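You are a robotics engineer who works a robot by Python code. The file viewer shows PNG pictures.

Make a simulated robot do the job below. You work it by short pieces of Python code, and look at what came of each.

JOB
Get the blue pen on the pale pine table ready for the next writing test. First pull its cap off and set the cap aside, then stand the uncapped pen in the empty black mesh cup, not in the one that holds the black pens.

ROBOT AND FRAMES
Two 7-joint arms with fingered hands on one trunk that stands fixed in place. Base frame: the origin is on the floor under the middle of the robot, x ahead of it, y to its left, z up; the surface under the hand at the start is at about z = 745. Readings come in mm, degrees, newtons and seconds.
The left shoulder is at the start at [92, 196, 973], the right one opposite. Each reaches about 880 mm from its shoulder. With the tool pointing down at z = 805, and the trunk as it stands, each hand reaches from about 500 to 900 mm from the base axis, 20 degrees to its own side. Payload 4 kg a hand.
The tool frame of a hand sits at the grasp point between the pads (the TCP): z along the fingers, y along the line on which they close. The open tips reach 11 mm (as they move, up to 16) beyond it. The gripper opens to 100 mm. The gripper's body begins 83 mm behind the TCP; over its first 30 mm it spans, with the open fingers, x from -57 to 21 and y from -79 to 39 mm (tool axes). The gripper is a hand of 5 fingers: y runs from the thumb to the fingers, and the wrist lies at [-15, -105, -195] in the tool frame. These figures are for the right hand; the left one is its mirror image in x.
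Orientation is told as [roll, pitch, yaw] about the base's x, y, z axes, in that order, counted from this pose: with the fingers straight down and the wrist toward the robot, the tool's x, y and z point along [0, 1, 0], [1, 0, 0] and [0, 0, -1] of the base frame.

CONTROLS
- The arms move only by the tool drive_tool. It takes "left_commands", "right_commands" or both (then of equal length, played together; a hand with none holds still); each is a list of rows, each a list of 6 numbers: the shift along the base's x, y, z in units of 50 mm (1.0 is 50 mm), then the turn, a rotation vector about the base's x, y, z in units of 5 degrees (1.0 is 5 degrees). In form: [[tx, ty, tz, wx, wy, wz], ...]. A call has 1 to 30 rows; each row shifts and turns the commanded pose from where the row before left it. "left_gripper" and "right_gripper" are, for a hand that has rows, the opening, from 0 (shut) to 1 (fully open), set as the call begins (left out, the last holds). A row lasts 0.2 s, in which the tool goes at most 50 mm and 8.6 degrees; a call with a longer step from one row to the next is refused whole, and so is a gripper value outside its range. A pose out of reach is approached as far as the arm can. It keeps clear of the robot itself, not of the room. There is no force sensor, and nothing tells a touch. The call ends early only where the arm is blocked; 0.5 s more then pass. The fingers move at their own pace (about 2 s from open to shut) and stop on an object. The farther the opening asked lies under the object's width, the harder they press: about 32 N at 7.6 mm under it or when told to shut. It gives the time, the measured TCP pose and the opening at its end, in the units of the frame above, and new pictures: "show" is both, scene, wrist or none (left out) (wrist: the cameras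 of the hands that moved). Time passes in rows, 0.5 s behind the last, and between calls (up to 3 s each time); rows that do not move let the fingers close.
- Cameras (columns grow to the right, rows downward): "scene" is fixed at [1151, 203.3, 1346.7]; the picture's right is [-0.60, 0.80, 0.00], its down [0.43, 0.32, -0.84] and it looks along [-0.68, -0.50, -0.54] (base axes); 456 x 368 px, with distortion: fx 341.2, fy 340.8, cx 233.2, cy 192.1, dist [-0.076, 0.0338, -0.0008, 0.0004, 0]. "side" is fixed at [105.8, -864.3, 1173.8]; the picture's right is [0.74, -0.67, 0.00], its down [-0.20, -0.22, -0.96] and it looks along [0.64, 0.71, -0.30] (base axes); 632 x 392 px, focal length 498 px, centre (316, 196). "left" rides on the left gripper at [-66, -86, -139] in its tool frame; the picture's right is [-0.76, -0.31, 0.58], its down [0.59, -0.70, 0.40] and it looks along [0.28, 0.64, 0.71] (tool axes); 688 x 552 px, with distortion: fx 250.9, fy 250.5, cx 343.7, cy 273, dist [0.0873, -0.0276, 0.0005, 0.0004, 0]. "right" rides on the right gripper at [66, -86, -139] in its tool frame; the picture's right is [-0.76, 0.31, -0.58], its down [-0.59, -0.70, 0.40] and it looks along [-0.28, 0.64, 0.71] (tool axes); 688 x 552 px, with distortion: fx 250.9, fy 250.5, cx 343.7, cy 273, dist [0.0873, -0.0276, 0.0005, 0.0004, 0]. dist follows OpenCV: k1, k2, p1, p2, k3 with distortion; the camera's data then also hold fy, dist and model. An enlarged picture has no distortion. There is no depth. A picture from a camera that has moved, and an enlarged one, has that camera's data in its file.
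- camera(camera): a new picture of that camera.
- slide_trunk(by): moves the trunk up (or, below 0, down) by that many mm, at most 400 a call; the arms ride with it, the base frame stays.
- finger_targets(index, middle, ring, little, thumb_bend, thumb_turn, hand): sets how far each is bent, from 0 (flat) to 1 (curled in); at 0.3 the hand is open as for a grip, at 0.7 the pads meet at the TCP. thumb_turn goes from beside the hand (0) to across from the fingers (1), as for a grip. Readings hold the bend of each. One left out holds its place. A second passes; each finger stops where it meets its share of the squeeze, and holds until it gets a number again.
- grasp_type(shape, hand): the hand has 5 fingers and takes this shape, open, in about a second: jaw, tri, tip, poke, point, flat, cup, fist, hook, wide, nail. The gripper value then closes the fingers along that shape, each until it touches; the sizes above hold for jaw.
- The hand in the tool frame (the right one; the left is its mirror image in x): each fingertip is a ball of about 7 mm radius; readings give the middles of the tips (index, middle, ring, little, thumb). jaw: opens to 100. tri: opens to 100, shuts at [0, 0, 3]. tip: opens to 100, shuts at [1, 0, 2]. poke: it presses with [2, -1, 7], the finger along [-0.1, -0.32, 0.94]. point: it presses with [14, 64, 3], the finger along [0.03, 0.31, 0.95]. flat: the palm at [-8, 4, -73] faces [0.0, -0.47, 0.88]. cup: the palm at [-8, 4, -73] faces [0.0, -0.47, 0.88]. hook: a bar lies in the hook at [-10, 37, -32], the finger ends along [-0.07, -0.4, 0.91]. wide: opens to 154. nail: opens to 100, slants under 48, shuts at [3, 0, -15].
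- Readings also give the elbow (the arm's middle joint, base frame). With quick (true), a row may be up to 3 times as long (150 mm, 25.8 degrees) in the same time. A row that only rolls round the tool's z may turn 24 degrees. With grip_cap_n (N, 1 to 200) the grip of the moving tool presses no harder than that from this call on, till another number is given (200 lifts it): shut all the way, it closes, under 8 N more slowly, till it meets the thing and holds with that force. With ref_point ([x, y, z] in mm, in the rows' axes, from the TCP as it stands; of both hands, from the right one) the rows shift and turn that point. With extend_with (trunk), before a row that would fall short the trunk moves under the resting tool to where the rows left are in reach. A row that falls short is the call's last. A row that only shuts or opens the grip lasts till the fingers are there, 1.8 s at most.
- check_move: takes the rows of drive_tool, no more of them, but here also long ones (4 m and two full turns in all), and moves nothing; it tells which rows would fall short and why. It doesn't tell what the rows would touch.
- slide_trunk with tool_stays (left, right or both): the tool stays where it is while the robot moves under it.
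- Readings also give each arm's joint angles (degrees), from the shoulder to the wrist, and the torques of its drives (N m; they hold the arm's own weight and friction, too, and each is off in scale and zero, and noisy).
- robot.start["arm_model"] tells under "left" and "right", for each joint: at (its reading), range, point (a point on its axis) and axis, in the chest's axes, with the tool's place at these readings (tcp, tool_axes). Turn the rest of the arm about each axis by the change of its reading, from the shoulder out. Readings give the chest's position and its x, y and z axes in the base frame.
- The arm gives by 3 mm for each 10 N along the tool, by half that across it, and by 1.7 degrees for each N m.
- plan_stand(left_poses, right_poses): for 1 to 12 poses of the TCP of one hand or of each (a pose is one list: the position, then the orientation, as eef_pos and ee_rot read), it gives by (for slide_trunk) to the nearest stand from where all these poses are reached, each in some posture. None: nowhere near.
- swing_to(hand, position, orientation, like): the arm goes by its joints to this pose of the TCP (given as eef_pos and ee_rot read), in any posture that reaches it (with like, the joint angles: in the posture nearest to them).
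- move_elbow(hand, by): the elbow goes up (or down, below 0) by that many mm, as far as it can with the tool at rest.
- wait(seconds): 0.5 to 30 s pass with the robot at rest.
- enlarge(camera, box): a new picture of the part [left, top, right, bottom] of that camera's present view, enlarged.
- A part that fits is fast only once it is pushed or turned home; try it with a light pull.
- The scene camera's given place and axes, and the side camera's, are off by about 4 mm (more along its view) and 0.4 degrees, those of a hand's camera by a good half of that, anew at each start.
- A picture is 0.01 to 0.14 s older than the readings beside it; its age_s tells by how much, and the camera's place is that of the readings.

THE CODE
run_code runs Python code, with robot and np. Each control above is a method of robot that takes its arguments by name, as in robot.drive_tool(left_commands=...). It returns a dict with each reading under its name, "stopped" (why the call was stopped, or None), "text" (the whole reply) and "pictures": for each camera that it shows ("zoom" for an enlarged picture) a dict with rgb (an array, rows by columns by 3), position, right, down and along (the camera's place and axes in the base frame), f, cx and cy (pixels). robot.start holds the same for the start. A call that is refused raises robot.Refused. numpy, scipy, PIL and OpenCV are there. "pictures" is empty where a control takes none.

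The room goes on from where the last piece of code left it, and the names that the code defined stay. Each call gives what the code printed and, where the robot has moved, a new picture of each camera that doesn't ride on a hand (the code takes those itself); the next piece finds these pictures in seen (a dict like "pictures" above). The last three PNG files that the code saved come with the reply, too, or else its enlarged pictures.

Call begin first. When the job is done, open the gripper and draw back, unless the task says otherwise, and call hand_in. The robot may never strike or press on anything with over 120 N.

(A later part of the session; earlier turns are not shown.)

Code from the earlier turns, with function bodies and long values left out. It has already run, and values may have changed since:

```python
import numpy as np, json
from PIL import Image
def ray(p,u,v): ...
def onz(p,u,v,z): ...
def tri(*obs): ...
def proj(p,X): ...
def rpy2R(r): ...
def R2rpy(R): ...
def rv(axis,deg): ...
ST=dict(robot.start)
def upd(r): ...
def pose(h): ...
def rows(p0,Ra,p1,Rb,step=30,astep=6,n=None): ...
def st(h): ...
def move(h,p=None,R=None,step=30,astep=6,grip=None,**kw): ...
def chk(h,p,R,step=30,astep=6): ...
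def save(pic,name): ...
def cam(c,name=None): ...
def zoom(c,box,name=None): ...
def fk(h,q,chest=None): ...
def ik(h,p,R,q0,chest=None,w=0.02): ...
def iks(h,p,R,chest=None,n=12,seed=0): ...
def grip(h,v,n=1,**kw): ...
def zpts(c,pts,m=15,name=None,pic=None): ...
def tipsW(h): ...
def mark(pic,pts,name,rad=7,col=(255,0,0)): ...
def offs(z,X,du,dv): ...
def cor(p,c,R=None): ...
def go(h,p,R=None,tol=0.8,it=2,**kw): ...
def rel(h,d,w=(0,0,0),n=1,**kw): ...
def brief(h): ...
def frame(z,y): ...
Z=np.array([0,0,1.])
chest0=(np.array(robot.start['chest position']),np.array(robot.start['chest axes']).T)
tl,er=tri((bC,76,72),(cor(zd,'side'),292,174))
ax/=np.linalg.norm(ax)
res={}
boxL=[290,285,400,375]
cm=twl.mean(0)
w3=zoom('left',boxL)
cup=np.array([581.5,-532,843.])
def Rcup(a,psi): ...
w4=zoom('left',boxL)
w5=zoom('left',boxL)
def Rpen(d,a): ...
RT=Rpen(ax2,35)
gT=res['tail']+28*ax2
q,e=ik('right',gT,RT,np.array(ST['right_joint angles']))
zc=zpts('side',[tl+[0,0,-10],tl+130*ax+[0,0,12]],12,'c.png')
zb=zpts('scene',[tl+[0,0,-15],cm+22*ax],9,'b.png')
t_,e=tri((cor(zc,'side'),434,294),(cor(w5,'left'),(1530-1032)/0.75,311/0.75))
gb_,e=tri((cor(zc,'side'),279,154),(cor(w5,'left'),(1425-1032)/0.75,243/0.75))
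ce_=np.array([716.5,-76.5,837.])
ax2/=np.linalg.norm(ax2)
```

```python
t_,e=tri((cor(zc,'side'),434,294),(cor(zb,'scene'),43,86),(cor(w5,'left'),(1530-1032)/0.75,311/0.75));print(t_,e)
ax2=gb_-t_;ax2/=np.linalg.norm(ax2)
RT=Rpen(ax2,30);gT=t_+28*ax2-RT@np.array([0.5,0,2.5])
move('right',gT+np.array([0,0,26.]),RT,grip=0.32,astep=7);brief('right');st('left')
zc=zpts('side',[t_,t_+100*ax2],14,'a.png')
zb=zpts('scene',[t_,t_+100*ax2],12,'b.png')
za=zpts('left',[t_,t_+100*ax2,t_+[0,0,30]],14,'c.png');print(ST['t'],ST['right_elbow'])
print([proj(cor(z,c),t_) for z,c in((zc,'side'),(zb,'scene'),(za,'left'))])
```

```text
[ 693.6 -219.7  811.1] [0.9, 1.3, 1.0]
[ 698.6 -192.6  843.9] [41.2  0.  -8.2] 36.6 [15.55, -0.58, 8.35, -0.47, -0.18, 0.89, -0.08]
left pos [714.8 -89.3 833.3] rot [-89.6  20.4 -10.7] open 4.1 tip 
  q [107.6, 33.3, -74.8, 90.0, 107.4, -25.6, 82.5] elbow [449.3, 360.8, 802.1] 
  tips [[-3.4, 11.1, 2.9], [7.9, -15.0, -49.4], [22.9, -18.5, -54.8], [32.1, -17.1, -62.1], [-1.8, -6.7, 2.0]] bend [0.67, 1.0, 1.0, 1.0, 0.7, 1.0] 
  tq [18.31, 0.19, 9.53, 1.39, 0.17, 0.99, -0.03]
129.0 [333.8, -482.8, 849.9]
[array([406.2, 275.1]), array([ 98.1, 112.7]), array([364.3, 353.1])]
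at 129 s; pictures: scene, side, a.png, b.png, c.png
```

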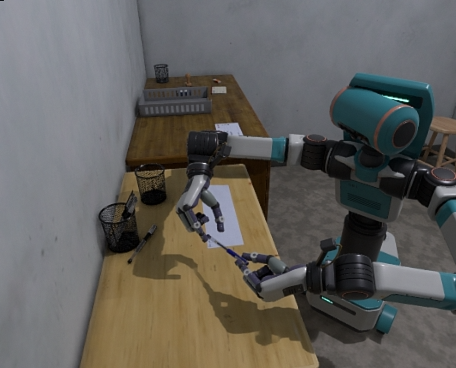

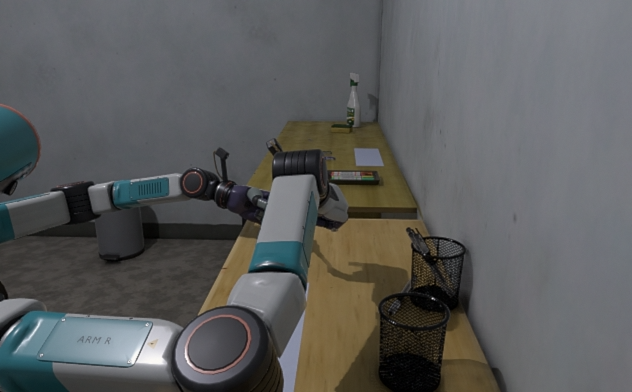

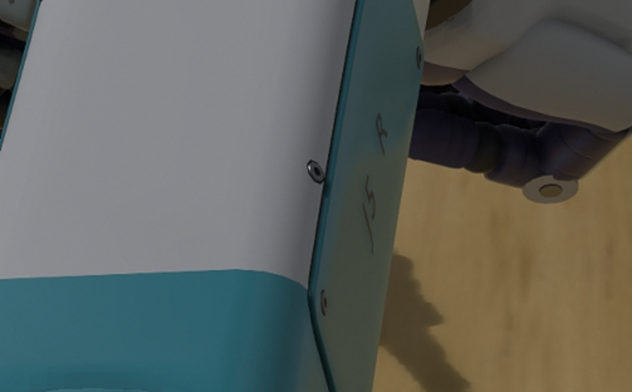

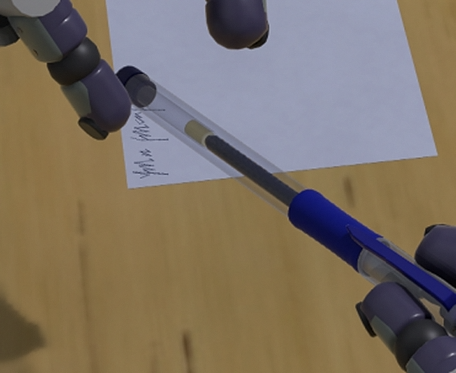

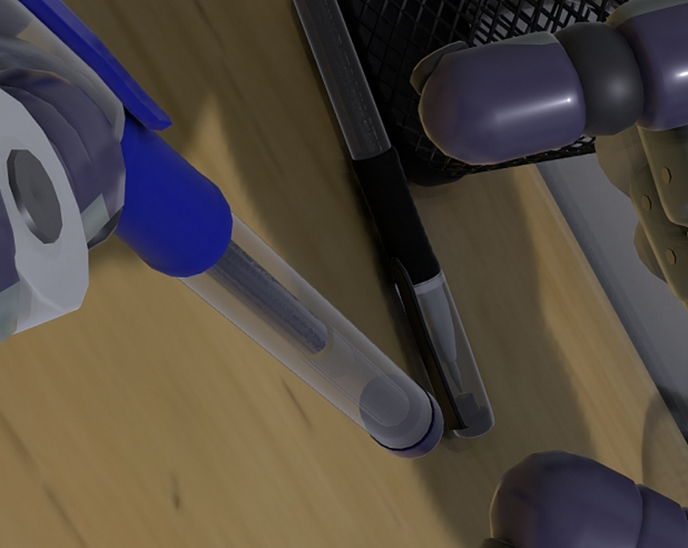

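```python
bC,aC=cor(zb,'scene'),cor(za,'left')
t_,e=tri((bC,124,76),(aC,412,430));print(t_,e)
gb_,e=tri((bC,300,206),(aC,196,240));print(gb_,e)
ax2=gb_-t_;print(np.linalg.norm(ax2));ax2/=np.linalg.norm(ax2);print(ax2*100)
RT=Rpen(ax2,30);gT=t_+28*ax2-RT@np.array([0.5,0,2.5]);print(gT,R2rpy(RT))
move('right',gT,RT,step=12);st('right');st('left')
twr=tipsW('right')[[0,4]];pm=twr.mean(0)
za=zpts('left',list(twr)+[t_,t_+85*ax2],12,'a.png')
zb=zpts('scene',list(twr)+[t_,t_+85*ax2],9,'b.png')
zc=zpts('right',list(twr)+[pm+60*ax2],14,'c.png');print(ST['t'])
```

```text
[ 682.6 -219.3  816.2] [0.6, 0.6]
[ 704.6 -140.6  828.2] [0.4, 0.4]
82.60405325824135
[26.6 95.3 14.4]
[ 689.6 -194.5  821.9] [ 38.3   0.  -15.6]
right pos [ 690.2 -196.4  823.7] rot [ 38.1  -0.1 -15.9] open 33.2 tip 
  q [117.7, 62.5, -70.1, 107.3, 78.4, -63.7, 76.6] elbow [326.8, -487.9, 847.8] 
  tips [[0.3, 23.6, 4.0], [-9.2, -12.6, -31.5], [-23.8, -16.4, -40.7], [-31.8, -15.2, -48.7], [0.0, -24.0, 2.2]] bend [0.56, 0.91, 0.94, 0.96, 0.57, 1.0] 
  tq [15.4, -0.64, 8.22, -0.76, -0.29, 0.7, -0.17]
left pos [715.  -89.8 833.6] rot [-89.6  20.3 -10.8] open 4.0 tip 
  q [107.5, 33.0, -74.6, 89.7, 107.5, -25.8, 82.2] elbow [442.2, 359.4, 801.3] 
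  tips [[-3.4, 11.1, 2.9], [7.9, -15.0, -49.4], [22.9, -18.5, -54.8], [32.1, -17.1, -62.1], [-1.3, -6.5, 1.6]] bend [0.67, 1.0, 1.0, 1.0, 0.7, 1.0] 
  tq [17.6, -0.37, 8.26, 1.19, 0.15, 0.99, -0.12]
130.0
at 130 s; pictures: scene, side, a.png, b.png, c.png
```

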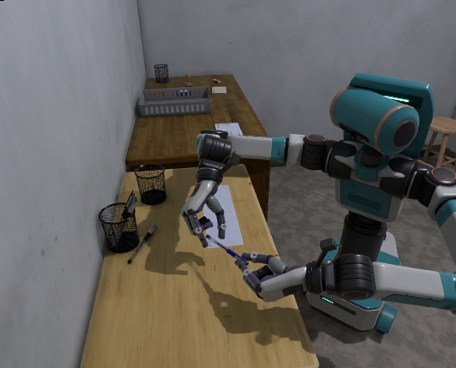

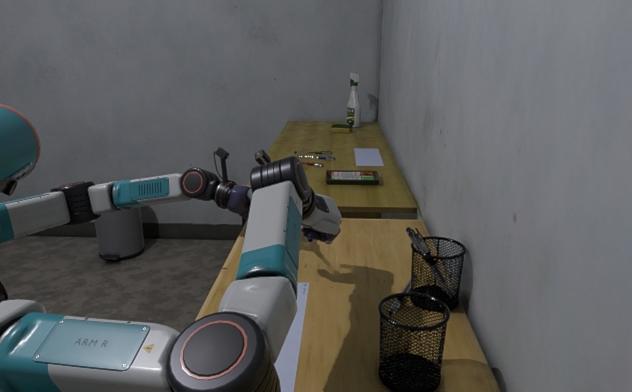

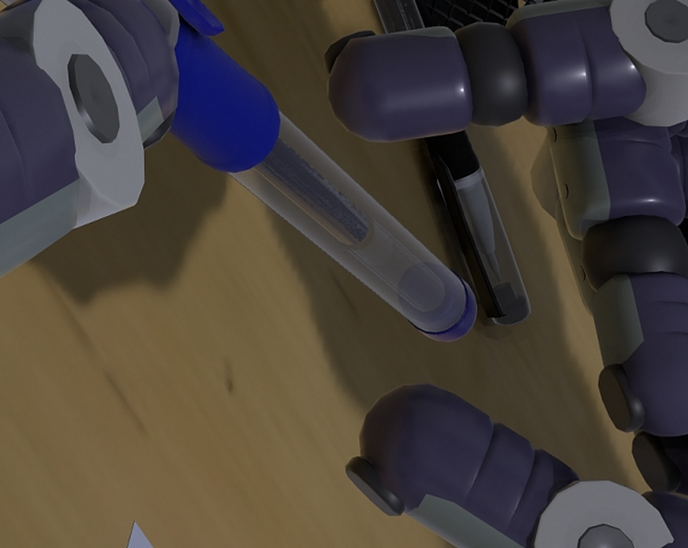

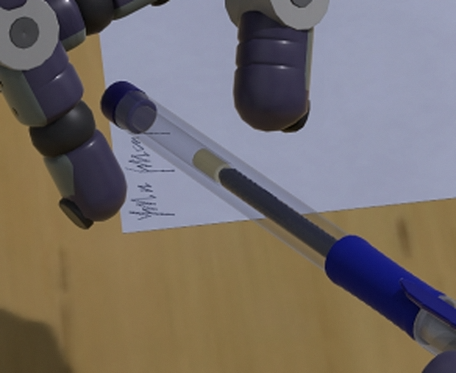

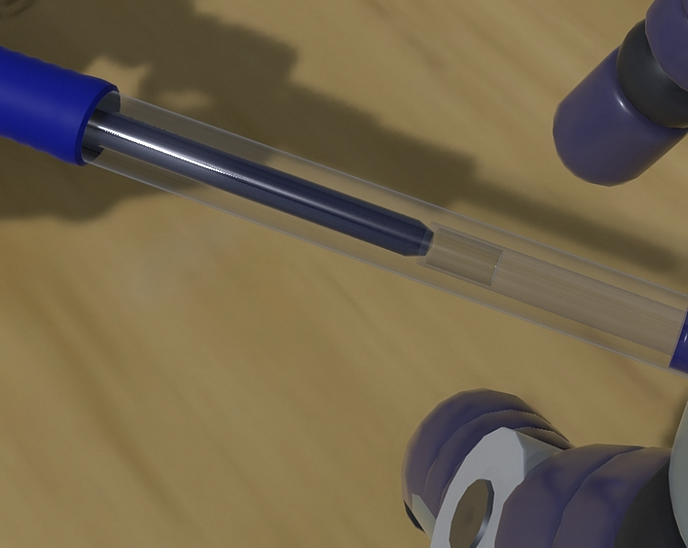

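```python
aC,bC,cC=cor(za,'left'),cor(zb,'scene'),cor(zc,'right')
pr,Rr=pose('right');L={}
for k,ob in dict(index=[(aC,383,86),(bC,93,187),(cC,607,130)],thumb=[(aC,424,447),(bC,272,94),(cC,474,460)],ink=[(aC,360,237),(bC,224,176),(cC,430,243)],gb=[(aC,233,126),(bC,340,259),(cC,100,128)],tail=[(aC,447,312),(bC,116,97)]).items():
    x,e=tri(*ob);L[k]=Rr.T@(x-pr);print(k,L[k],e,[Rr.T@(tri(ob[i],ob[j])[0]-pr) for i,j in((0,1),(0,2),(1,2)) if j<len(ob)])
d=L['gb']-L['tail'];d/=np.linalg.norm(d);m=(L['index']+L['thumb'])/2
foot=L['ink']+d*((m-L['ink'])@d);off=foot-m;print('dir',d*100,'off',off,'s',(foot-L['tail'])@d)
```

```text
index [ 0.4 23.1  4.3] [0.8, 0.2, 0.7] [array([ 1.3, 23.5,  4.1]), array([ 0.3, 23.2,  4.4]), array([ 0. , 22.6,  4.3])]
thumb [  1.2 -23.6   3.2] [0.7, 0.4, 0.5] [array([  1.8, -23.3,   3.1]), array([  1.1, -23.5,   3.5]), array([  1.2, -24. ,   3. ])]
ink [12.6 -0.7 12.2] [0.4, 0.4, 0.1] [array([12.6, -0.6, 12.2]), array([12.8, -0.9, 11.9]), array([12.5, -0.5, 12.6])]
gb [49.5 -0.7 33.2] [0.2, 0.6, 0.6] [array([48.9, -0.4, 33. ]), array([49.8, -0.9, 33.4]), array([49.4, -0.8, 33. ])]
tail [-23.1  -0.   -8.1] [0.3, 0.3] [array([-23.1,  -0. ,  -8.1])]
dir [86.9 -0.8 49.5] off [-0.8 -0.3  1.3] s 26.644616950849255
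at 130 s; pictures: none, as the robot has not moved
```

```python
rel('right',Rr@np.array([-0.75,-0.3,1.2]),n=1);brief('right')
boxR=[255,275,385,380]
v0=zoom('right',boxR)
grip('right',0.0,grip_cap_n=10);st('right')
upd(robot.wait(seconds=0.6));st('right');st('left')
v1=zoom('right',boxR)
Image.fromarray(np.hstack([v0['rgb'],v1['rgb']])).save('a.png')
zb=zpts('scene',list(twr)+[t_,t_+150*ax2],9,'b.png')
za=zpts('left',list(twr)+[t_,t_+150*ax2],14,'c.png');print(ST['t'])
```

```text
[ 689.6 -194.7  821.4] [ 38.    0.  -15.7] 32.9 [14.63, -0.2, 8.37, -0.56, -0.32, 0.83, -0.13]
right pos [ 687.8 -196.9  821.9] rot [ 38.    0.  -15.9] open 15.1 tip 
  q [117.6, 62.5, -70.1, 107.5, 78.2, -63.6, 76.7] elbow [325.0, -490.7, 850.7] 
  tips [[0.7, 12.0, 4.1], [-9.1, -11.9, -34.3], [-22.9, -17.2, -44.3], [-31.3, -16.8, -52.9], [1.0, -5.8, 1.8]] bend [0.67, 0.92, 0.96, 0.99, 0.72, 1.0] 
  tq [14.86, -0.47, 8.22, -0.46, -0.47, 0.84, -0.09]
right pos [ 689.6 -193.5  821.6] rot [ 37.9   0.  -15.6] open 14.5 tip 
  q [117.6, 62.3, -70.1, 107.4, 78.2, -63.6, 76.7] elbow [326.6, -485.9, 849.3] 
  tips [[0.7, 12.0, 4.1], [-7.9, -13.5, -36.8], [-23.3, -19.4, -50.9], [-31.8, -17.3, -60.2], [1.0, -5.8, 1.8]] bend [0.67, 0.94, 0.99, 1.0, 0.72, 1.0] 
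  tq [15.34, -0.75, 8.25, -0.39, -0.44, 0.76, -0.12]
left pos [714.9 -90.  834. ] rot [-89.6  20.4 -10.6] open 4.3 tip 
  q [107.5, 33.3, -74.7, 90.0, 107.3, -25.7, 82.5] elbow [444.5, 359.6, 801.0] 
  tips [[-3.4, 11.1, 2.9], [7.9, -15.0, -49.4], [22.9, -18.5, -54.8], [32.1, -17.1, -62.1], [-2.3, -7.3, 1.5]] bend [0.67, 1.0, 1.0, 1.0, 0.7, 1.0] 
  tq [18.53, -0.82, 9.55, 1.17, 0.17, 1.05, -0.07]
133.1
at 133 s; pictures: scene, side, a.png, b.png, c.png
```

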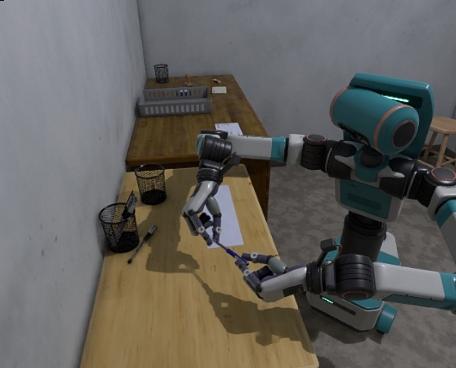

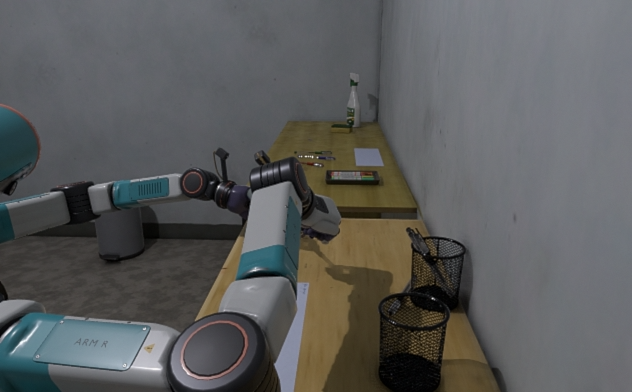

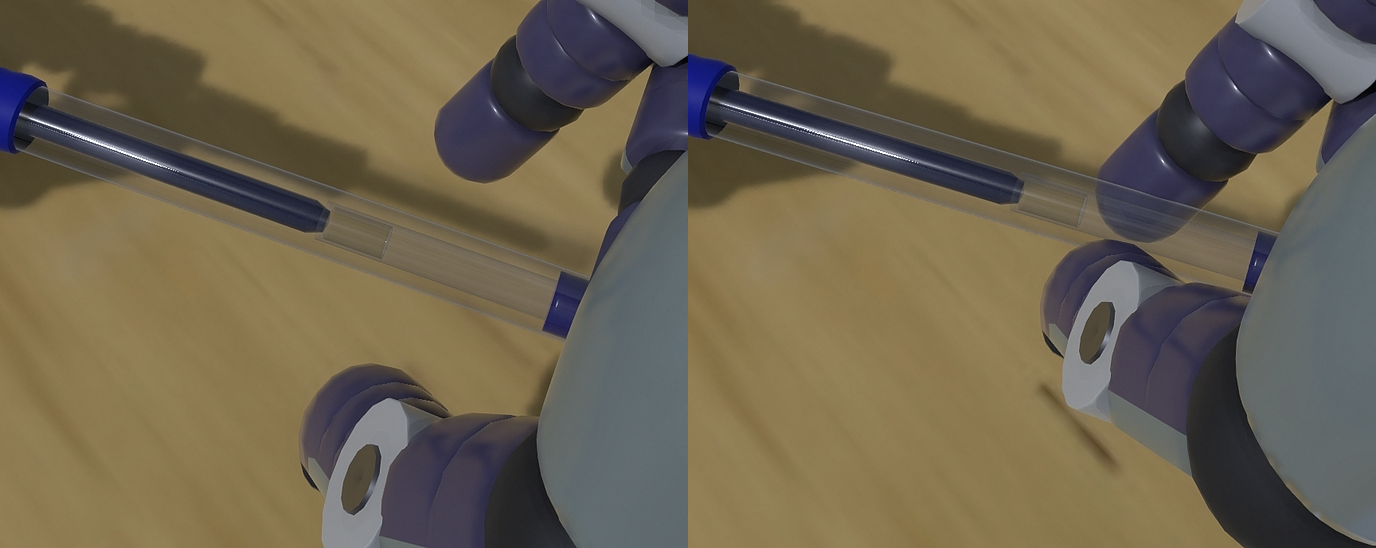

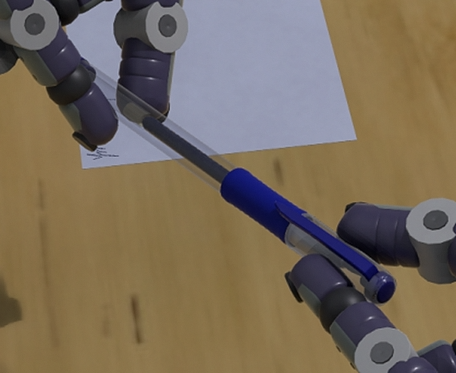

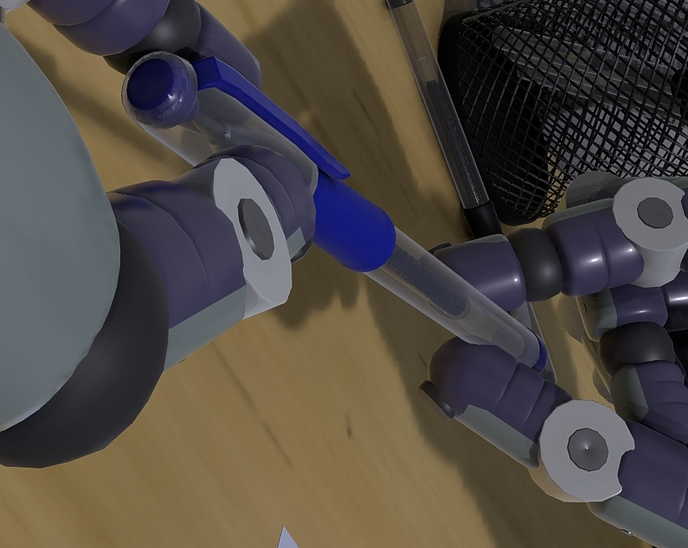

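```python
aC,bC,cC=cor(za,'left'),cor(zb,'scene'),cor(v1,'right')
pr,Rr=pose('right');L={}
for k,ob in dict(index=[(aC,463,278),(bC,92,122),(cC,460,193)],thumb=[(aC,466,375),(bC,142,97),(cC,418,305)],ink=[(aC,462,305),(bC,146,122),(cC,334,191)],gb=[(aC,368,238),(bC,232,181),(cC,38,104)]).items():
    x,e=tri(*ob);L[k]=Rr.T@(x-pr);print(k,L[k],e,[Rr.T@(tri(ob[i],ob[j])[0]-pr) for i,j in((0,1),(0,2),(1,2)) if j<len(ob)])
d=L['gb']-L['ink'];d/=np.linalg.norm(d);m=(L['index']+L['thumb'])/2
foot=L['ink']+d*((m-L['ink'])@d);off=foot-m;print('dir',d*100,'off',off)
z=zpts('left',twr,16,'a.png');z=zpts('scene',twr,10,'b.png')
```

```text
index [-0.4 12.4  1.8] [0.5, 1.3, 1.5] [array([-1.4, 13. ,  1.2]), array([ 0.2, 11.9,  2.4]), array([-0.6, 12.1,  1.7])]
thumb [-0.7 -5.9  2.1] [1.0, 1.5, 0.9] [array([-1.9, -5.6,  1.7]), array([-0.4, -5.9,  3.2]), array([-0.3, -6.3,  1.3])]
ink [14.8  2.9  6.3] [0.3, 0.8, 0.7] [array([13.5,  3.1,  6. ]), array([15.3,  2.5,  6.4]), array([14.9,  3.1,  6.3])]
gb [50.3  1.4 28.3] [0.8, 1.3, 0.8] [array([48.7,  1.6, 28.1]), array([50.9,  1.1, 29.2]), array([50.6,  1.3, 27.6])]
dir [84.9 -3.8 52.6] off [ 2.3  0.3 -3.7]
at 133 s; pictures: a.png, b.png
```

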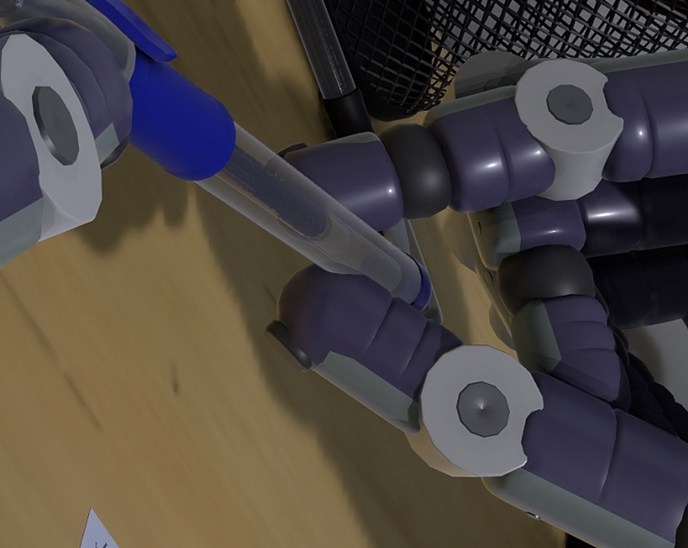

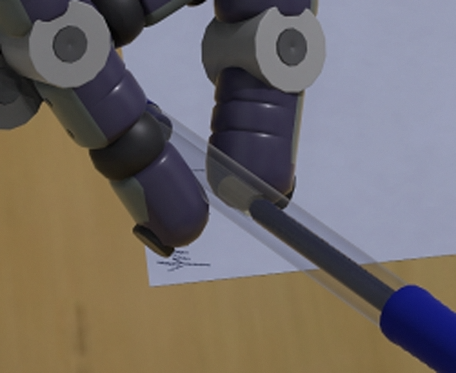

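```python
grip('right',0.24);st('right');st('left')
twr=tipsW('right')[[0,4]];pm=twr.mean(0)
za=zpts('left',list(twr)+[t_,t_+85*ax2],12,'a.png')
zb=zpts('scene',list(twr)+[t_,t_+85*ax2],9,'b.png')
zc=zoom('right',boxR,'c.png');print(ST['t'])
```

```text
right pos [ 688.7 -193.9  821.8] rot [ 37.9   0.  -15.6] open 28.4 tip 
  q [117.5, 62.5, -70.0, 107.6, 78.3, -63.6, 76.7] elbow [327.7, -489.2, 848.3] 
  tips [[0.3, 19.0, 3.9], [-9.6, -12.4, -32.8], [-24.8, -17.3, -41.2], [-32.6, -15.8, -48.5], [0.2, -20.6, 3.7]] bend [0.61, 0.91, 0.94, 0.96, 0.61, 1.0] 
  tq [15.2, -0.39, 8.41, -0.21, -0.39, 0.78, -0.06]
left pos [714.5 -89.5 833.7] rot [-89.6  20.5 -10.6] open 4.7 tip 
  q [107.6, 33.2, -74.7, 90.0, 107.3, -25.7, 82.6] elbow [445.9, 359.3, 799.9] 
  tips [[-1.5, 11.1, 3.0], [7.9, -15.0, -49.4], [22.9, -18.5, -54.8], [32.1, -17.1, -62.1], [-2.7, -8.3, 3.4]] bend [0.67, 1.0, 1.0, 1.0, 0.7, 1.0] 
  tq [18.58, 0.54, 8.96, 1.43, 0.1, 1.11, -0.12]
135.0
at 135 s; pictures: scene, side, a.png, b.png, c.png
```

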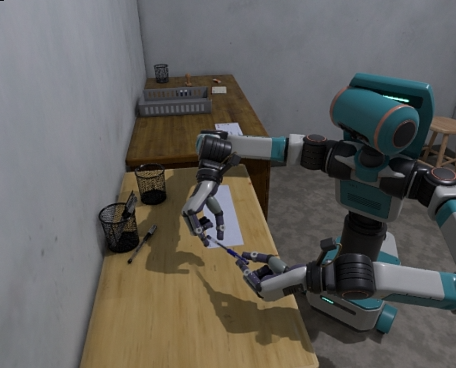

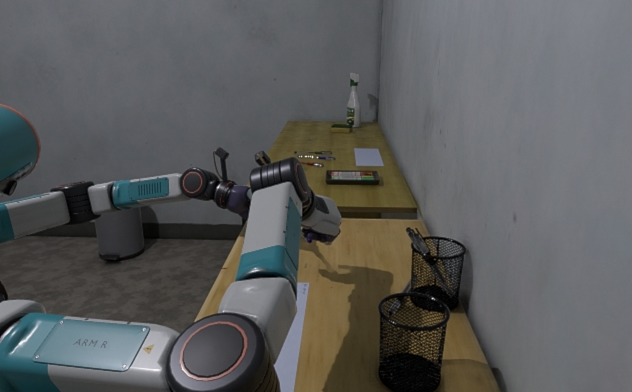

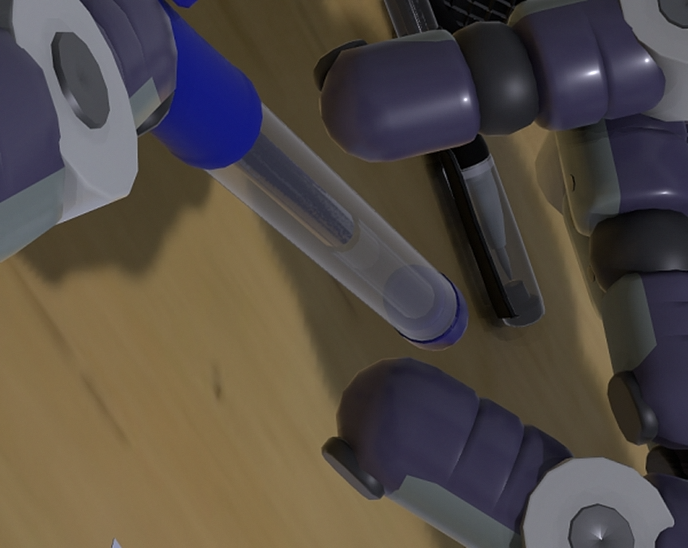

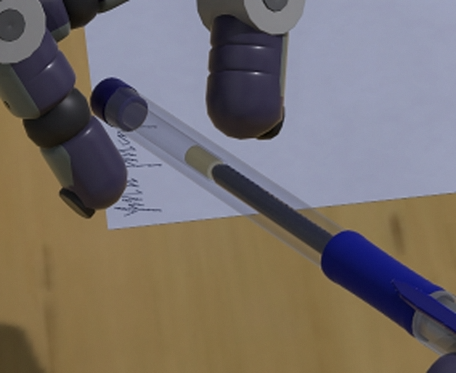

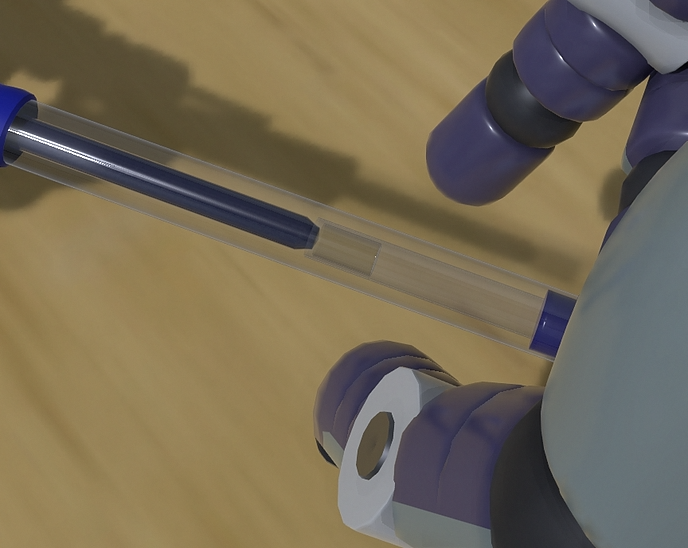

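```python
def measure(D,h='right'):
    p,R=pose(h);L={}
    for k,ob in D.items():
        x,e=tri(*ob);L[k]=R.T@(x-p);print(k,L[k],e)
    return L
aC,bC,cC=cor(za,'left'),cor(zb,'scene'),cor(zc,'right')
L=measure(dict(index=[(aC,379,100),(bC,94,175),(cC,474,158)],thumb=[(aC,402,426),(bC,244,101),(cC,378,405)],ink=[(aC,344,237),(bC,217,173),(cC,316,237)],gb=[(aC,214,120),(bC,338,255),(cC,18,135)],tail=[(aC,437,316),(bC,107,96)]))
d=L['gb']-L['tail'];d/=np.linalg.norm(d);m=(L['index']+L['thumb'])/2
foot=L['ink']+d*((m-L['ink'])@d);off=foot-m;print('dir',d*100,'off',off,'foot',foot,'s',(foot-L['tail'])@d)
```

```text
index [-0.8 20.2  2.3] [0.3, 0.9, 1.1]
thumb [ -1.  -18.2   2.6] [0.4, 1.1, 0.9]
ink [12.2  0.1 10.9] [0.7, 0.9, 0.7]
gb [49.4 -0.3 31. ] [0.4, 1.3, 1.1]
tail [-25.1   0.6  -8.9] [0.2, 0.2]
dir [88.1 -1.  47.2] off [-0.6 -0.8  1.1] foot [-1.5  0.2  3.6] s 26.614028680880196
at 135 s; pictures: none, as the robot has not moved
```

```python
pr,Rr=pose('right')
rel('right',Rr@np.array([0,-1.8,0]),n=1);brief('right')
v0=zoom('right',boxR)
grip('right',0.0,grip_cap_n=4);st('right')
upd(robot.wait(seconds=1.0));st('right');st('left')
v1=zoom('right',boxR)
Image.fromarray(np.hstack([v0['rgb'],v1['rgb']])).save('c.png')
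twr=tipsW('right')[[0,4]];pm=twr.mean(0)
za=zpts('left',list(twr)+[t_,t_+85*ax2],12,'a.png')
zb=zpts('scene',list(twr)+[t_,t_+85*ax2],9,'b.png');print(ST['t'])
```

```text
[ 686.8 -194.7  821.9] [ 38.    0.  -15.9] 28.3 [14.97, -0.76, 8.44, -0.26, -0.43, 0.74, -0.07]
right pos [ 687.2 -194.5  821.8] rot [ 38.    0.  -15.6] open 0.2 tip 
  q [117.5, 62.6, -69.9, 107.8, 78.2, -63.7, 76.9] elbow [326.0, -486.6, 852.6] 
  tips [[2.0, 6.5, 2.4], [-8.6, -11.9, -32.3], [-24.8, -17.3, -41.2], [-32.6, -15.8, -48.5], [0.9, -10.2, 4.5]] bend [0.7, 0.91, 0.94, 0.96, 0.7, 1.0] 
  tq [15.06, -0.2, 8.35, -0.55, -0.27, 0.8, -0.15]
right pos [ 686.4 -194.2  821.7] rot [ 38.   -0.1 -15.7] open 14.9 tip 
  q [119.8, 63.0, -72.3, 108.0, 78.9, -63.0, 77.3] elbow [326.4, -489.1, 853.6] 
  tips [[0.5, 16.0, 2.5], [-8.4, -10.7, -33.3], [-25.0, -15.4, -40.9], [-33.0, -14.9, -48.6], [0.5, -5.6, 1.9]] bend [0.65, 0.91, 0.94, 0.96, 0.7, 1.0] 
  tq [14.13, -1.27, 8.22, -0.33, -0.42, 0.82, -0.09]
left pos [713.1 -90.6 834.2] rot [-89.6  20.4 -10.7] open 4.6 tip 
  q [107.8, 33.3, -74.6, 90.2, 107.0, -25.8, 83.0] elbow [447.2, 358.3, 799.5] 
  tips [[-3.4, 11.4, 3.0], [7.9, -15.0, -49.4], [22.9, -18.5, -54.8], [32.1, -17.1, -62.1], [-0.7, -7.6, 3.2]] bend [0.67, 1.0, 1.0, 1.0, 0.7, 1.0] 
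  tq [18.04, 0.62, 9.62, 1.05, 0.29, 0.99, -0.1]
141.8
at 143 s; pictures: scene, side, c.png, a.png, b.png
```

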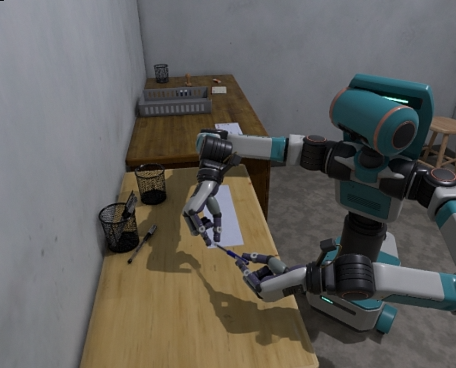

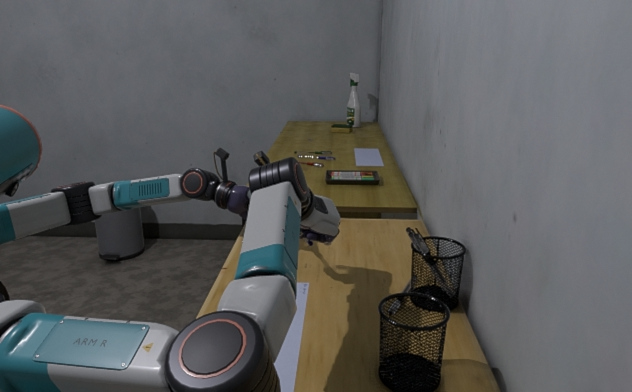

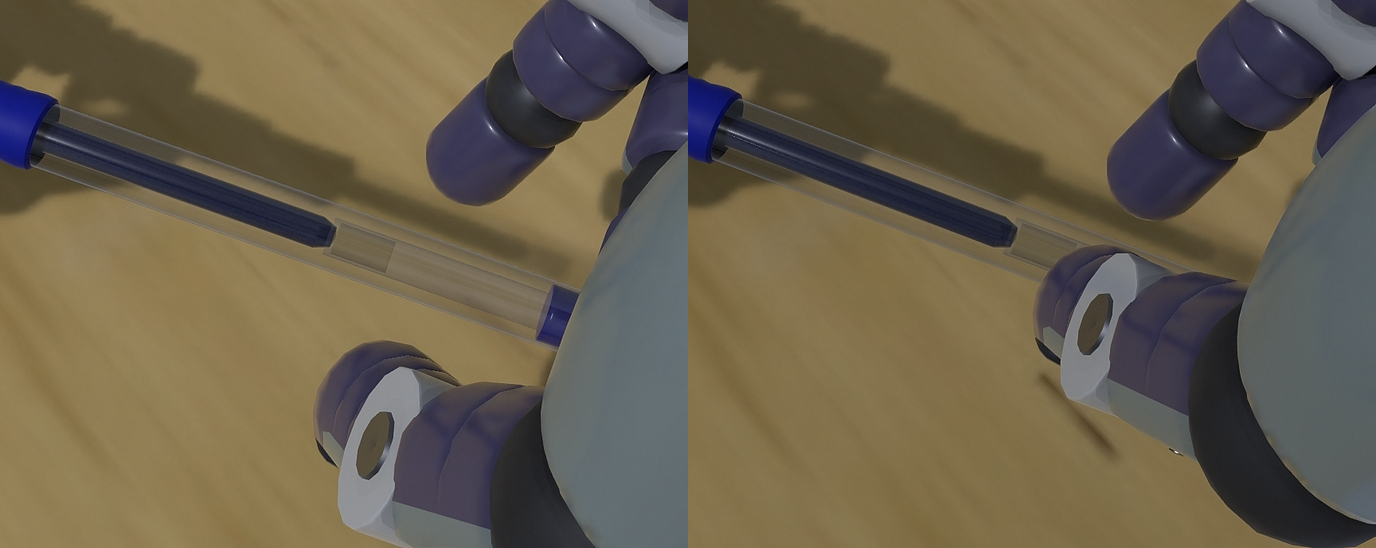

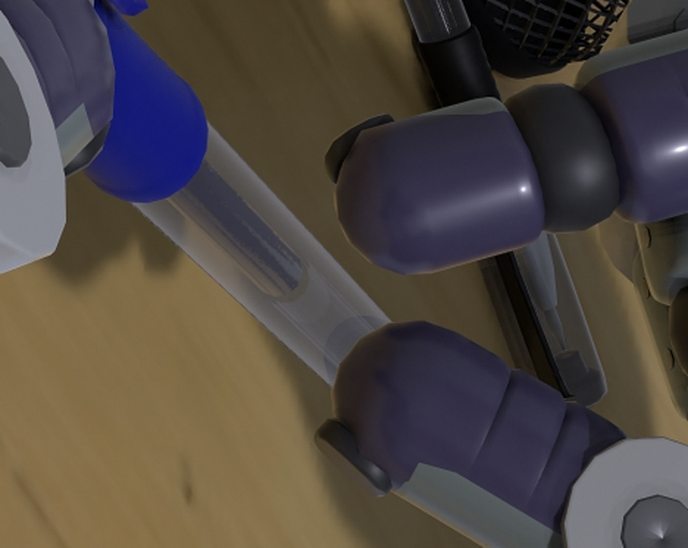

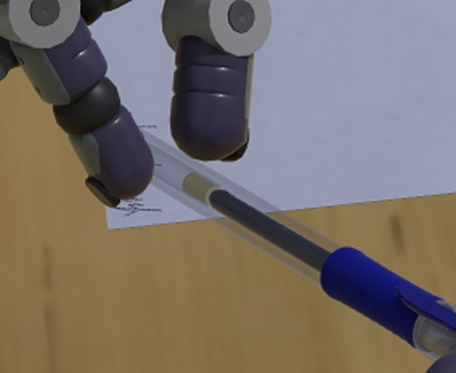

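```python
upd(robot.wait(seconds=0.5));st('right');st('left')
twr=tipsW('right')[[0,4]];pm=twr.mean(0)
za=zpts('left',list(twr)+[t_,t_+85*ax2],12,'a.png')
zb=zpts('scene',list(twr)+[t_,t_+85*ax2],9,'b.png')
zc=zoom('right',boxR,'c.png');print(ST['t'])
```

```text
right pos [ 688.1 -193.5  820.9] rot [ 38.   -0.1 -15.6] open 12.9 tip 
  q [119.7, 62.7, -72.2, 107.8, 78.9, -63.0, 77.2] elbow [324.3, -487.2, 855.0] 
  tips [[0.8, 14.8, 2.9], [-9.4, -10.5, -31.8], [-25.0, -15.4, -40.9], [-33.0, -14.9, -48.6], [0.4, -12.0, 3.3]] bend [0.65, 0.91, 0.93, 0.96, 0.66, 1.0] 
  tq [14.95, -0.92, 8.25, -0.65, -0.37, 0.78, -0.11]
left pos [714.6 -88.8 834.3] rot [-89.6  20.5 -10.6] open 4.4 tip 
  q [107.8, 33.4, -74.5, 90.2, 107.0, -25.8, 83.1] elbow [446.7, 363.0, 799.5] 
  tips [[-2.9, 9.4, 2.7], [7.9, -15.0, -49.4], [22.9, -18.5, -54.8], [32.1, -17.1, -62.1], [-1.8, -7.0, 2.8]] bend [0.68, 1.0, 1.0, 1.0, 0.7, 1.0] 
  tq [18.13, 0.45, 9.4, 1.15, 0.15, 1.02, -0.06]
145.9
at 147 s; pictures: scene, side, a.png, b.png, c.png
```

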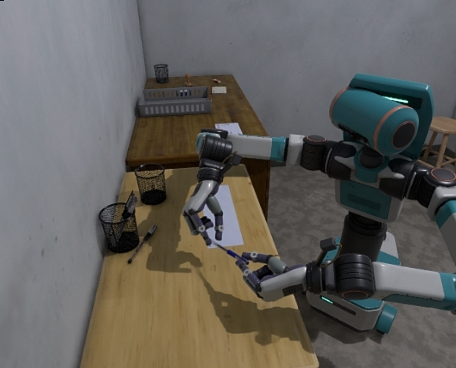

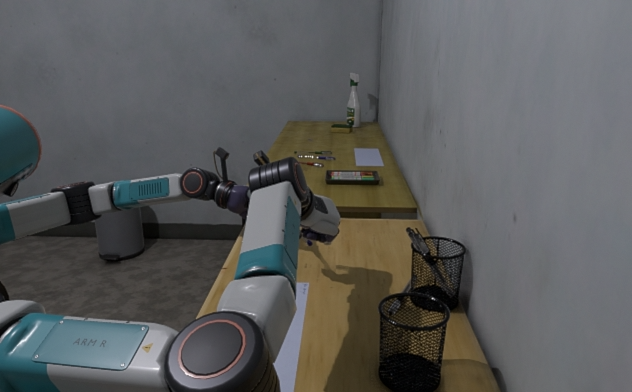

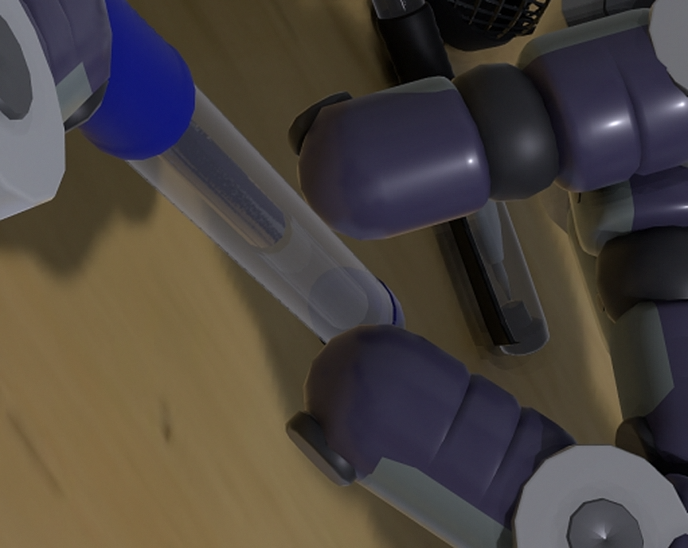

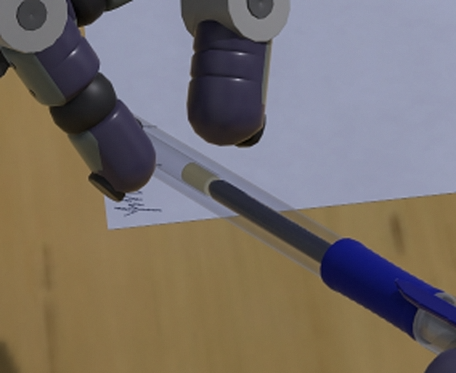

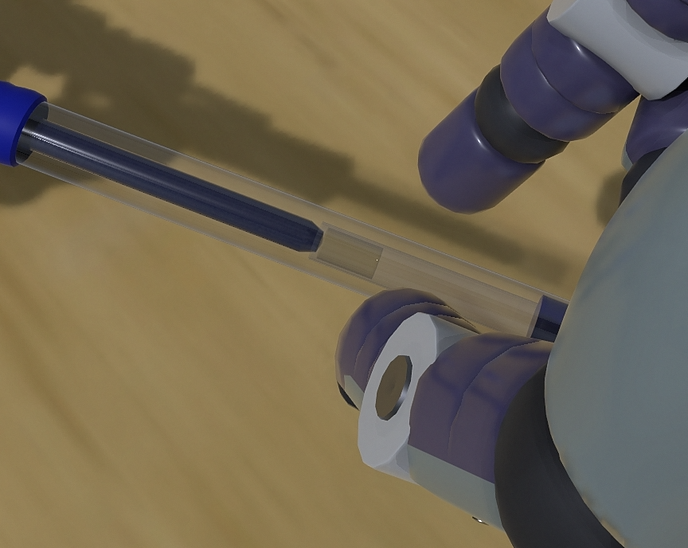

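```python
grip('right',0.24,grip_cap_n=10);st('right');st('left')
twr=tipsW('right')[[0,4]];pm=twr.mean(0)
za=zpts('left',list(twr)+[t_,t_+85*ax2],12,'a.png')
zb=zpts('scene',list(twr)+[t_,t_+85*ax2],9,'b.png')
zc=zoom('right',boxR)
w6=zoom('left',boxL)
Image.fromarray(np.hstack([zc['rgb'],w6['rgb']])).save('c.png');print(ST['t'])
```

```text
right pos [ 687.4 -194.3  821.8] rot [ 38.   -0.1 -15.7] open 20.9 tip 
  q [119.6, 62.9, -72.0, 108.0, 78.9, -63.1, 77.2] elbow [327.0, -489.5, 852.5] 
  tips [[-0.8, 18.8, 3.1], [-8.3, -11.8, -33.6], [-24.7, -16.4, -41.9], [-32.0, -17.3, -50.4], [-0.5, -19.8, 2.4]] bend [0.59, 0.92, 0.94, 0.97, 0.61, 1.0] 
  tq [14.9, -0.68, 8.23, -0.3, -0.36, 0.79, -0.1]
left pos [714.6 -89.9 834. ] rot [-89.6  20.4 -10.7] open 4.0 tip 
  q [107.8, 33.3, -74.5, 90.2, 106.8, -25.9, 83.1] elbow [448.9, 361.2, 798.9] 
  tips [[-1.0, 11.0, 2.1], [7.9, -15.0, -49.4], [22.9, -18.5, -54.8], [32.1, -17.1, -62.1], [0.2, -7.9, 2.5]] bend [0.67, 1.0, 1.0, 1.0, 0.7, 1.0] 
  tq [18.06, -0.65, 9.4, 0.47, 0.2, 1.01, -0.12]
150.0
at 150 s; pictures: scene, side, a.png, b.png, c.png
```

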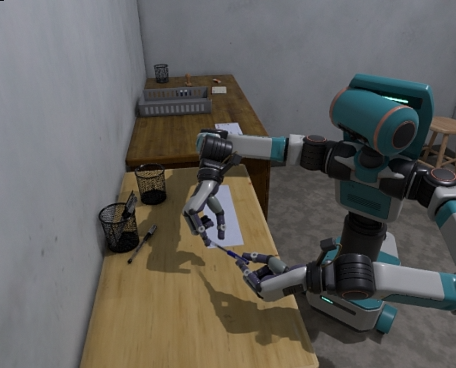

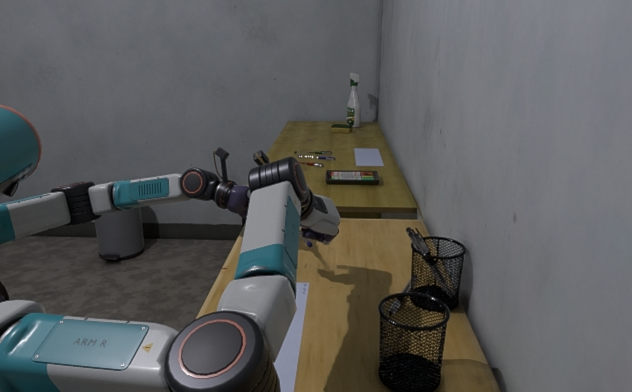

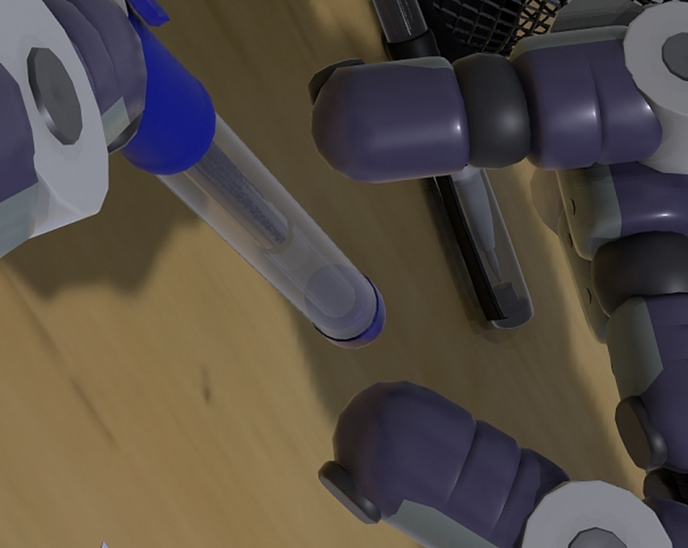

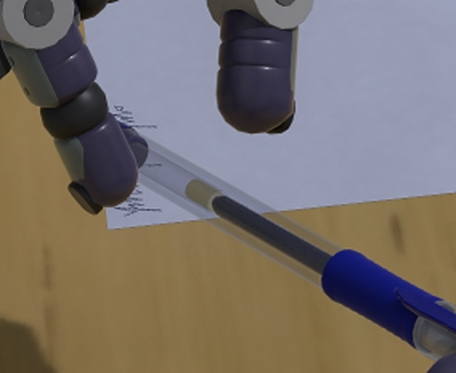

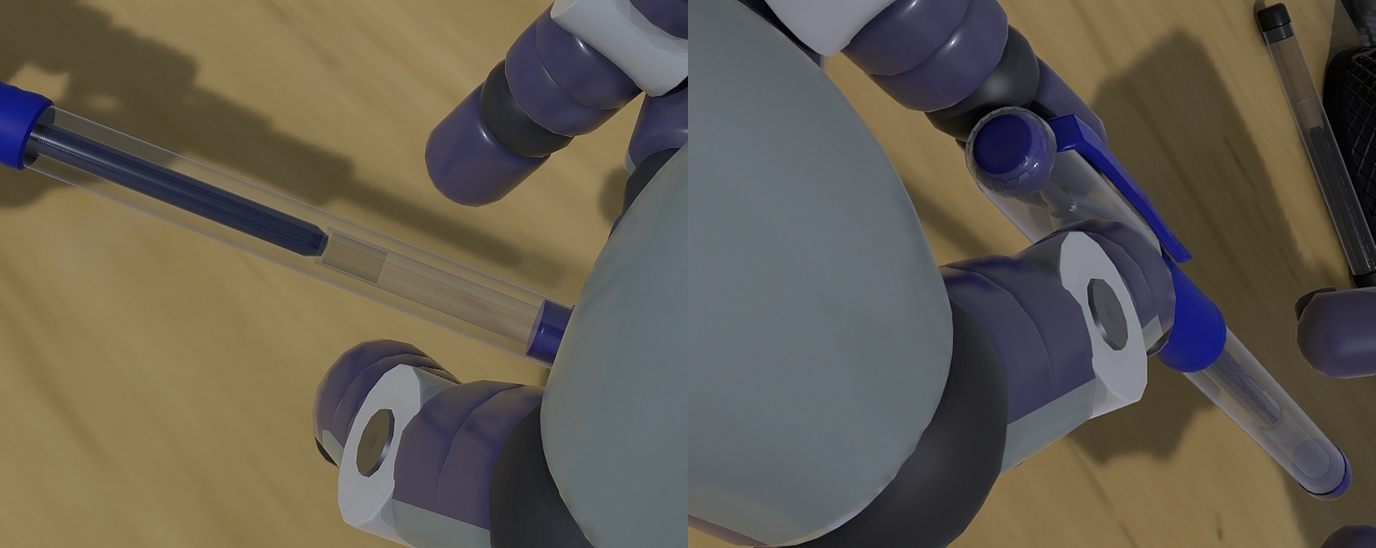

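```python
aC,bC,cC=cor(za,'left'),cor(zb,'scene'),cor(zc,'right')
L=measure(dict(index=[(aC,371,122),(bC,105,174),(cC,473,158)],thumb=[(aC,398,447),(bC,255,96),(cC,377,403)],ink=[(aC,277,237),(bC,218,204),(cC,326,244)],gb=[(aC,168,128),(bC,340,274),(cC,38,135)]))
def footoff(L):
    d=L['gb']-L['ink'];d/=np.linalg.norm(d);m=(L['index']+L['thumb'])/2
    foot=L['ink']+d*((m-L['ink'])@d);off=foot-m;o=np.array([-d[2],0,d[0]]);o/=np.linalg.norm(o)
    print('dir',d*100,'off',off,'outward',round(off@o,1),'s',round(83-(L['gb']-foot)@d,1));return d,off,o
d,off,o=footoff(L)
pr,Rr=pose('right')
rel('right',Rr@(off-0.3*o+np.array([0,-0.5,0])),n=2);brief('right')
twr=tipsW('right')[[0,4]];pm=twr.mean(0)
za=zpts('left',list(twr)+[t_,t_+85*ax2],12,'a.png')
zb=zpts('scene',list(twr)+[t_,t_+85*ax2],9,'b.png')
zc=zoom('right',boxR,'c.png');print(ST['t'])
```

```text
index [-0.7 18.8  3.5] [0.3, 0.7, 0.6]
thumb [ -0.5 -19.6   3.2] [0.8, 1.2, 0.6]
ink [ 8.6  2.  18. ] [0.9, 0.7, 0.7]
gb [47.3  0.9 35.5] [1.0, 1.1, 0.9]
dir [91.  -2.4 41.3] off [-3.9  2.7  8.6] outward 9.5 s 26.2
[ 691.4 -193.4  812.8] [ 38.   -0.1 -15.7] 22.3 [14.64, -0.88, 8.09, -0.19, -0.42, 0.84, -0.09]
150.9
at 151 s; pictures: scene, side, a.png, b.png, c.png
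```

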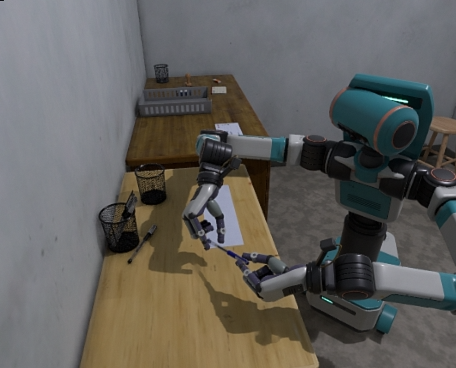

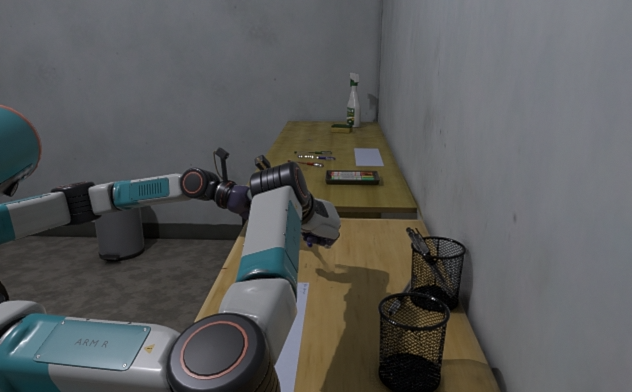

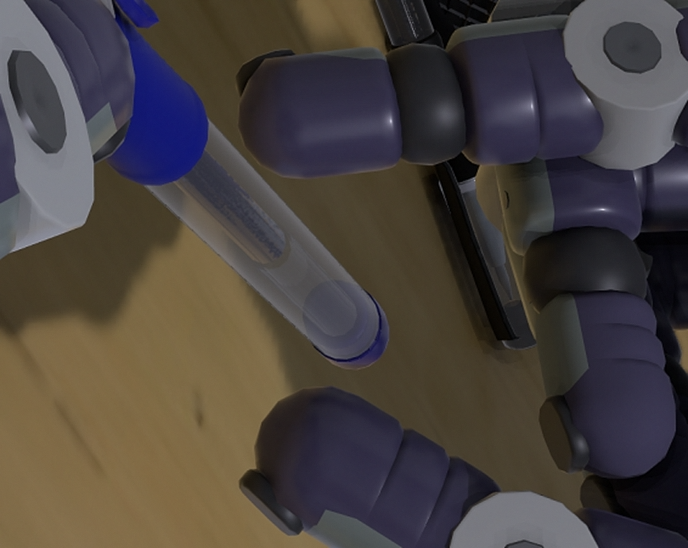

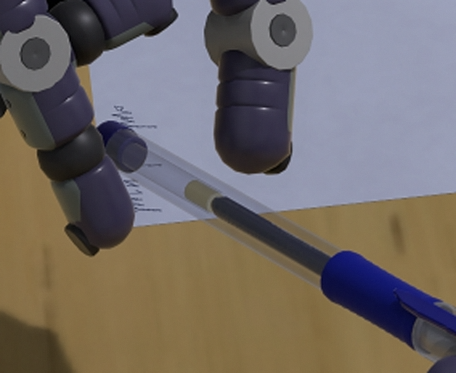

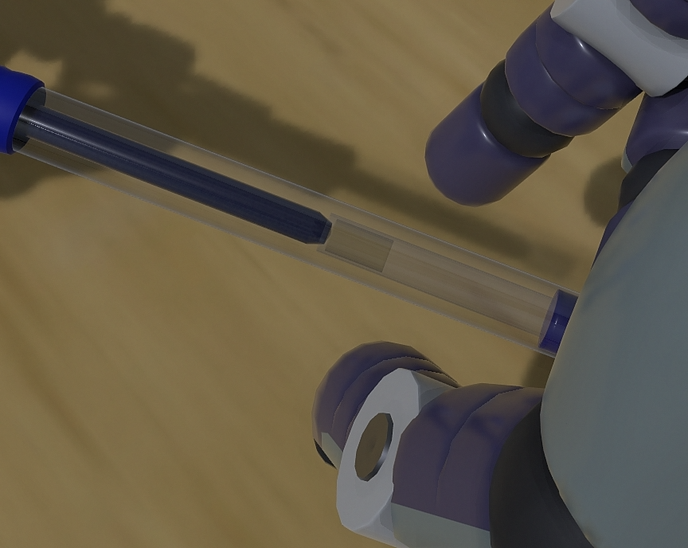

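```python
aC,bC,cC=cor(za,'left'),cor(zb,'scene'),cor(zc,'right')
L=measure(dict(index=[(aC,301,116),(bC,101,215),(cC,473,158)],thumb=[(aC,322,454),(bC,252,137),(cC,377,406)],ink=[(aC,276,250),(bC,218,204),(cC,329,231)],gb=[(aC,156,133),(bC,340,274),(cC,28,119)]))
d,off,o=footoff(L)
if abs(off@o-0.3)>0.6 or abs(off[1]-0.6)>0.6:
    pr,Rr=pose('right');rel('right',Rr@(off-0.3*o+np.array([0,-0.6,0])),n=1);brief('right')
grip('right',0.125,grip_cap_n=200);st('right')
def views3():
    global za,zb,zc
    za=zpts('left',list(twr)+[t_,t_+85*ax2],12,'a.png')
    zb=zpts('scene',list(twr)+[t_,t_+85*ax2],9,'b.png')
    zc=zoom('right',boxR,'c.png');print(ST['t'])
views3()
```

```text
index [-0.1 17.9  3.1] [0.4, 0.9, 0.7]
thumb [  0.  -20.6   2.9] [0.7, 1.1, 0.6]
ink [12.7 -1.5  9.6] [0.9, 0.5, 0.6]
gb [51.1 -2.5 27.4] [1.0, 1.0, 0.7]
dir [90.7 -2.4 42. ] off [-0.2  0.2  0.5] outward 0.6 s 26.4
right pos [ 690.1 -194.3  812.1] rot [ 38.    0.1 -15.8] open 18.8 tip 
  q [118.5, 62.9, -72.3, 107.9, 77.9, -62.1, 77.4] elbow [326.9, -486.9, 849.0] 
  tips [[0.9, 13.0, 3.0], [-9.6, -11.9, -32.4], [-23.8, -16.9, -40.8], [-33.6, -15.5, -49.5], [0.0, -14.0, 2.8]] bend [0.66, 0.91, 0.93, 0.96, 0.66, 1.0] 
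  tq [14.81, -0.21, 8.44, -0.57, -0.38, 0.77, -0.13]
152.0
at 152 s; pictures: scene, side, a.png, b.png, c.png
```

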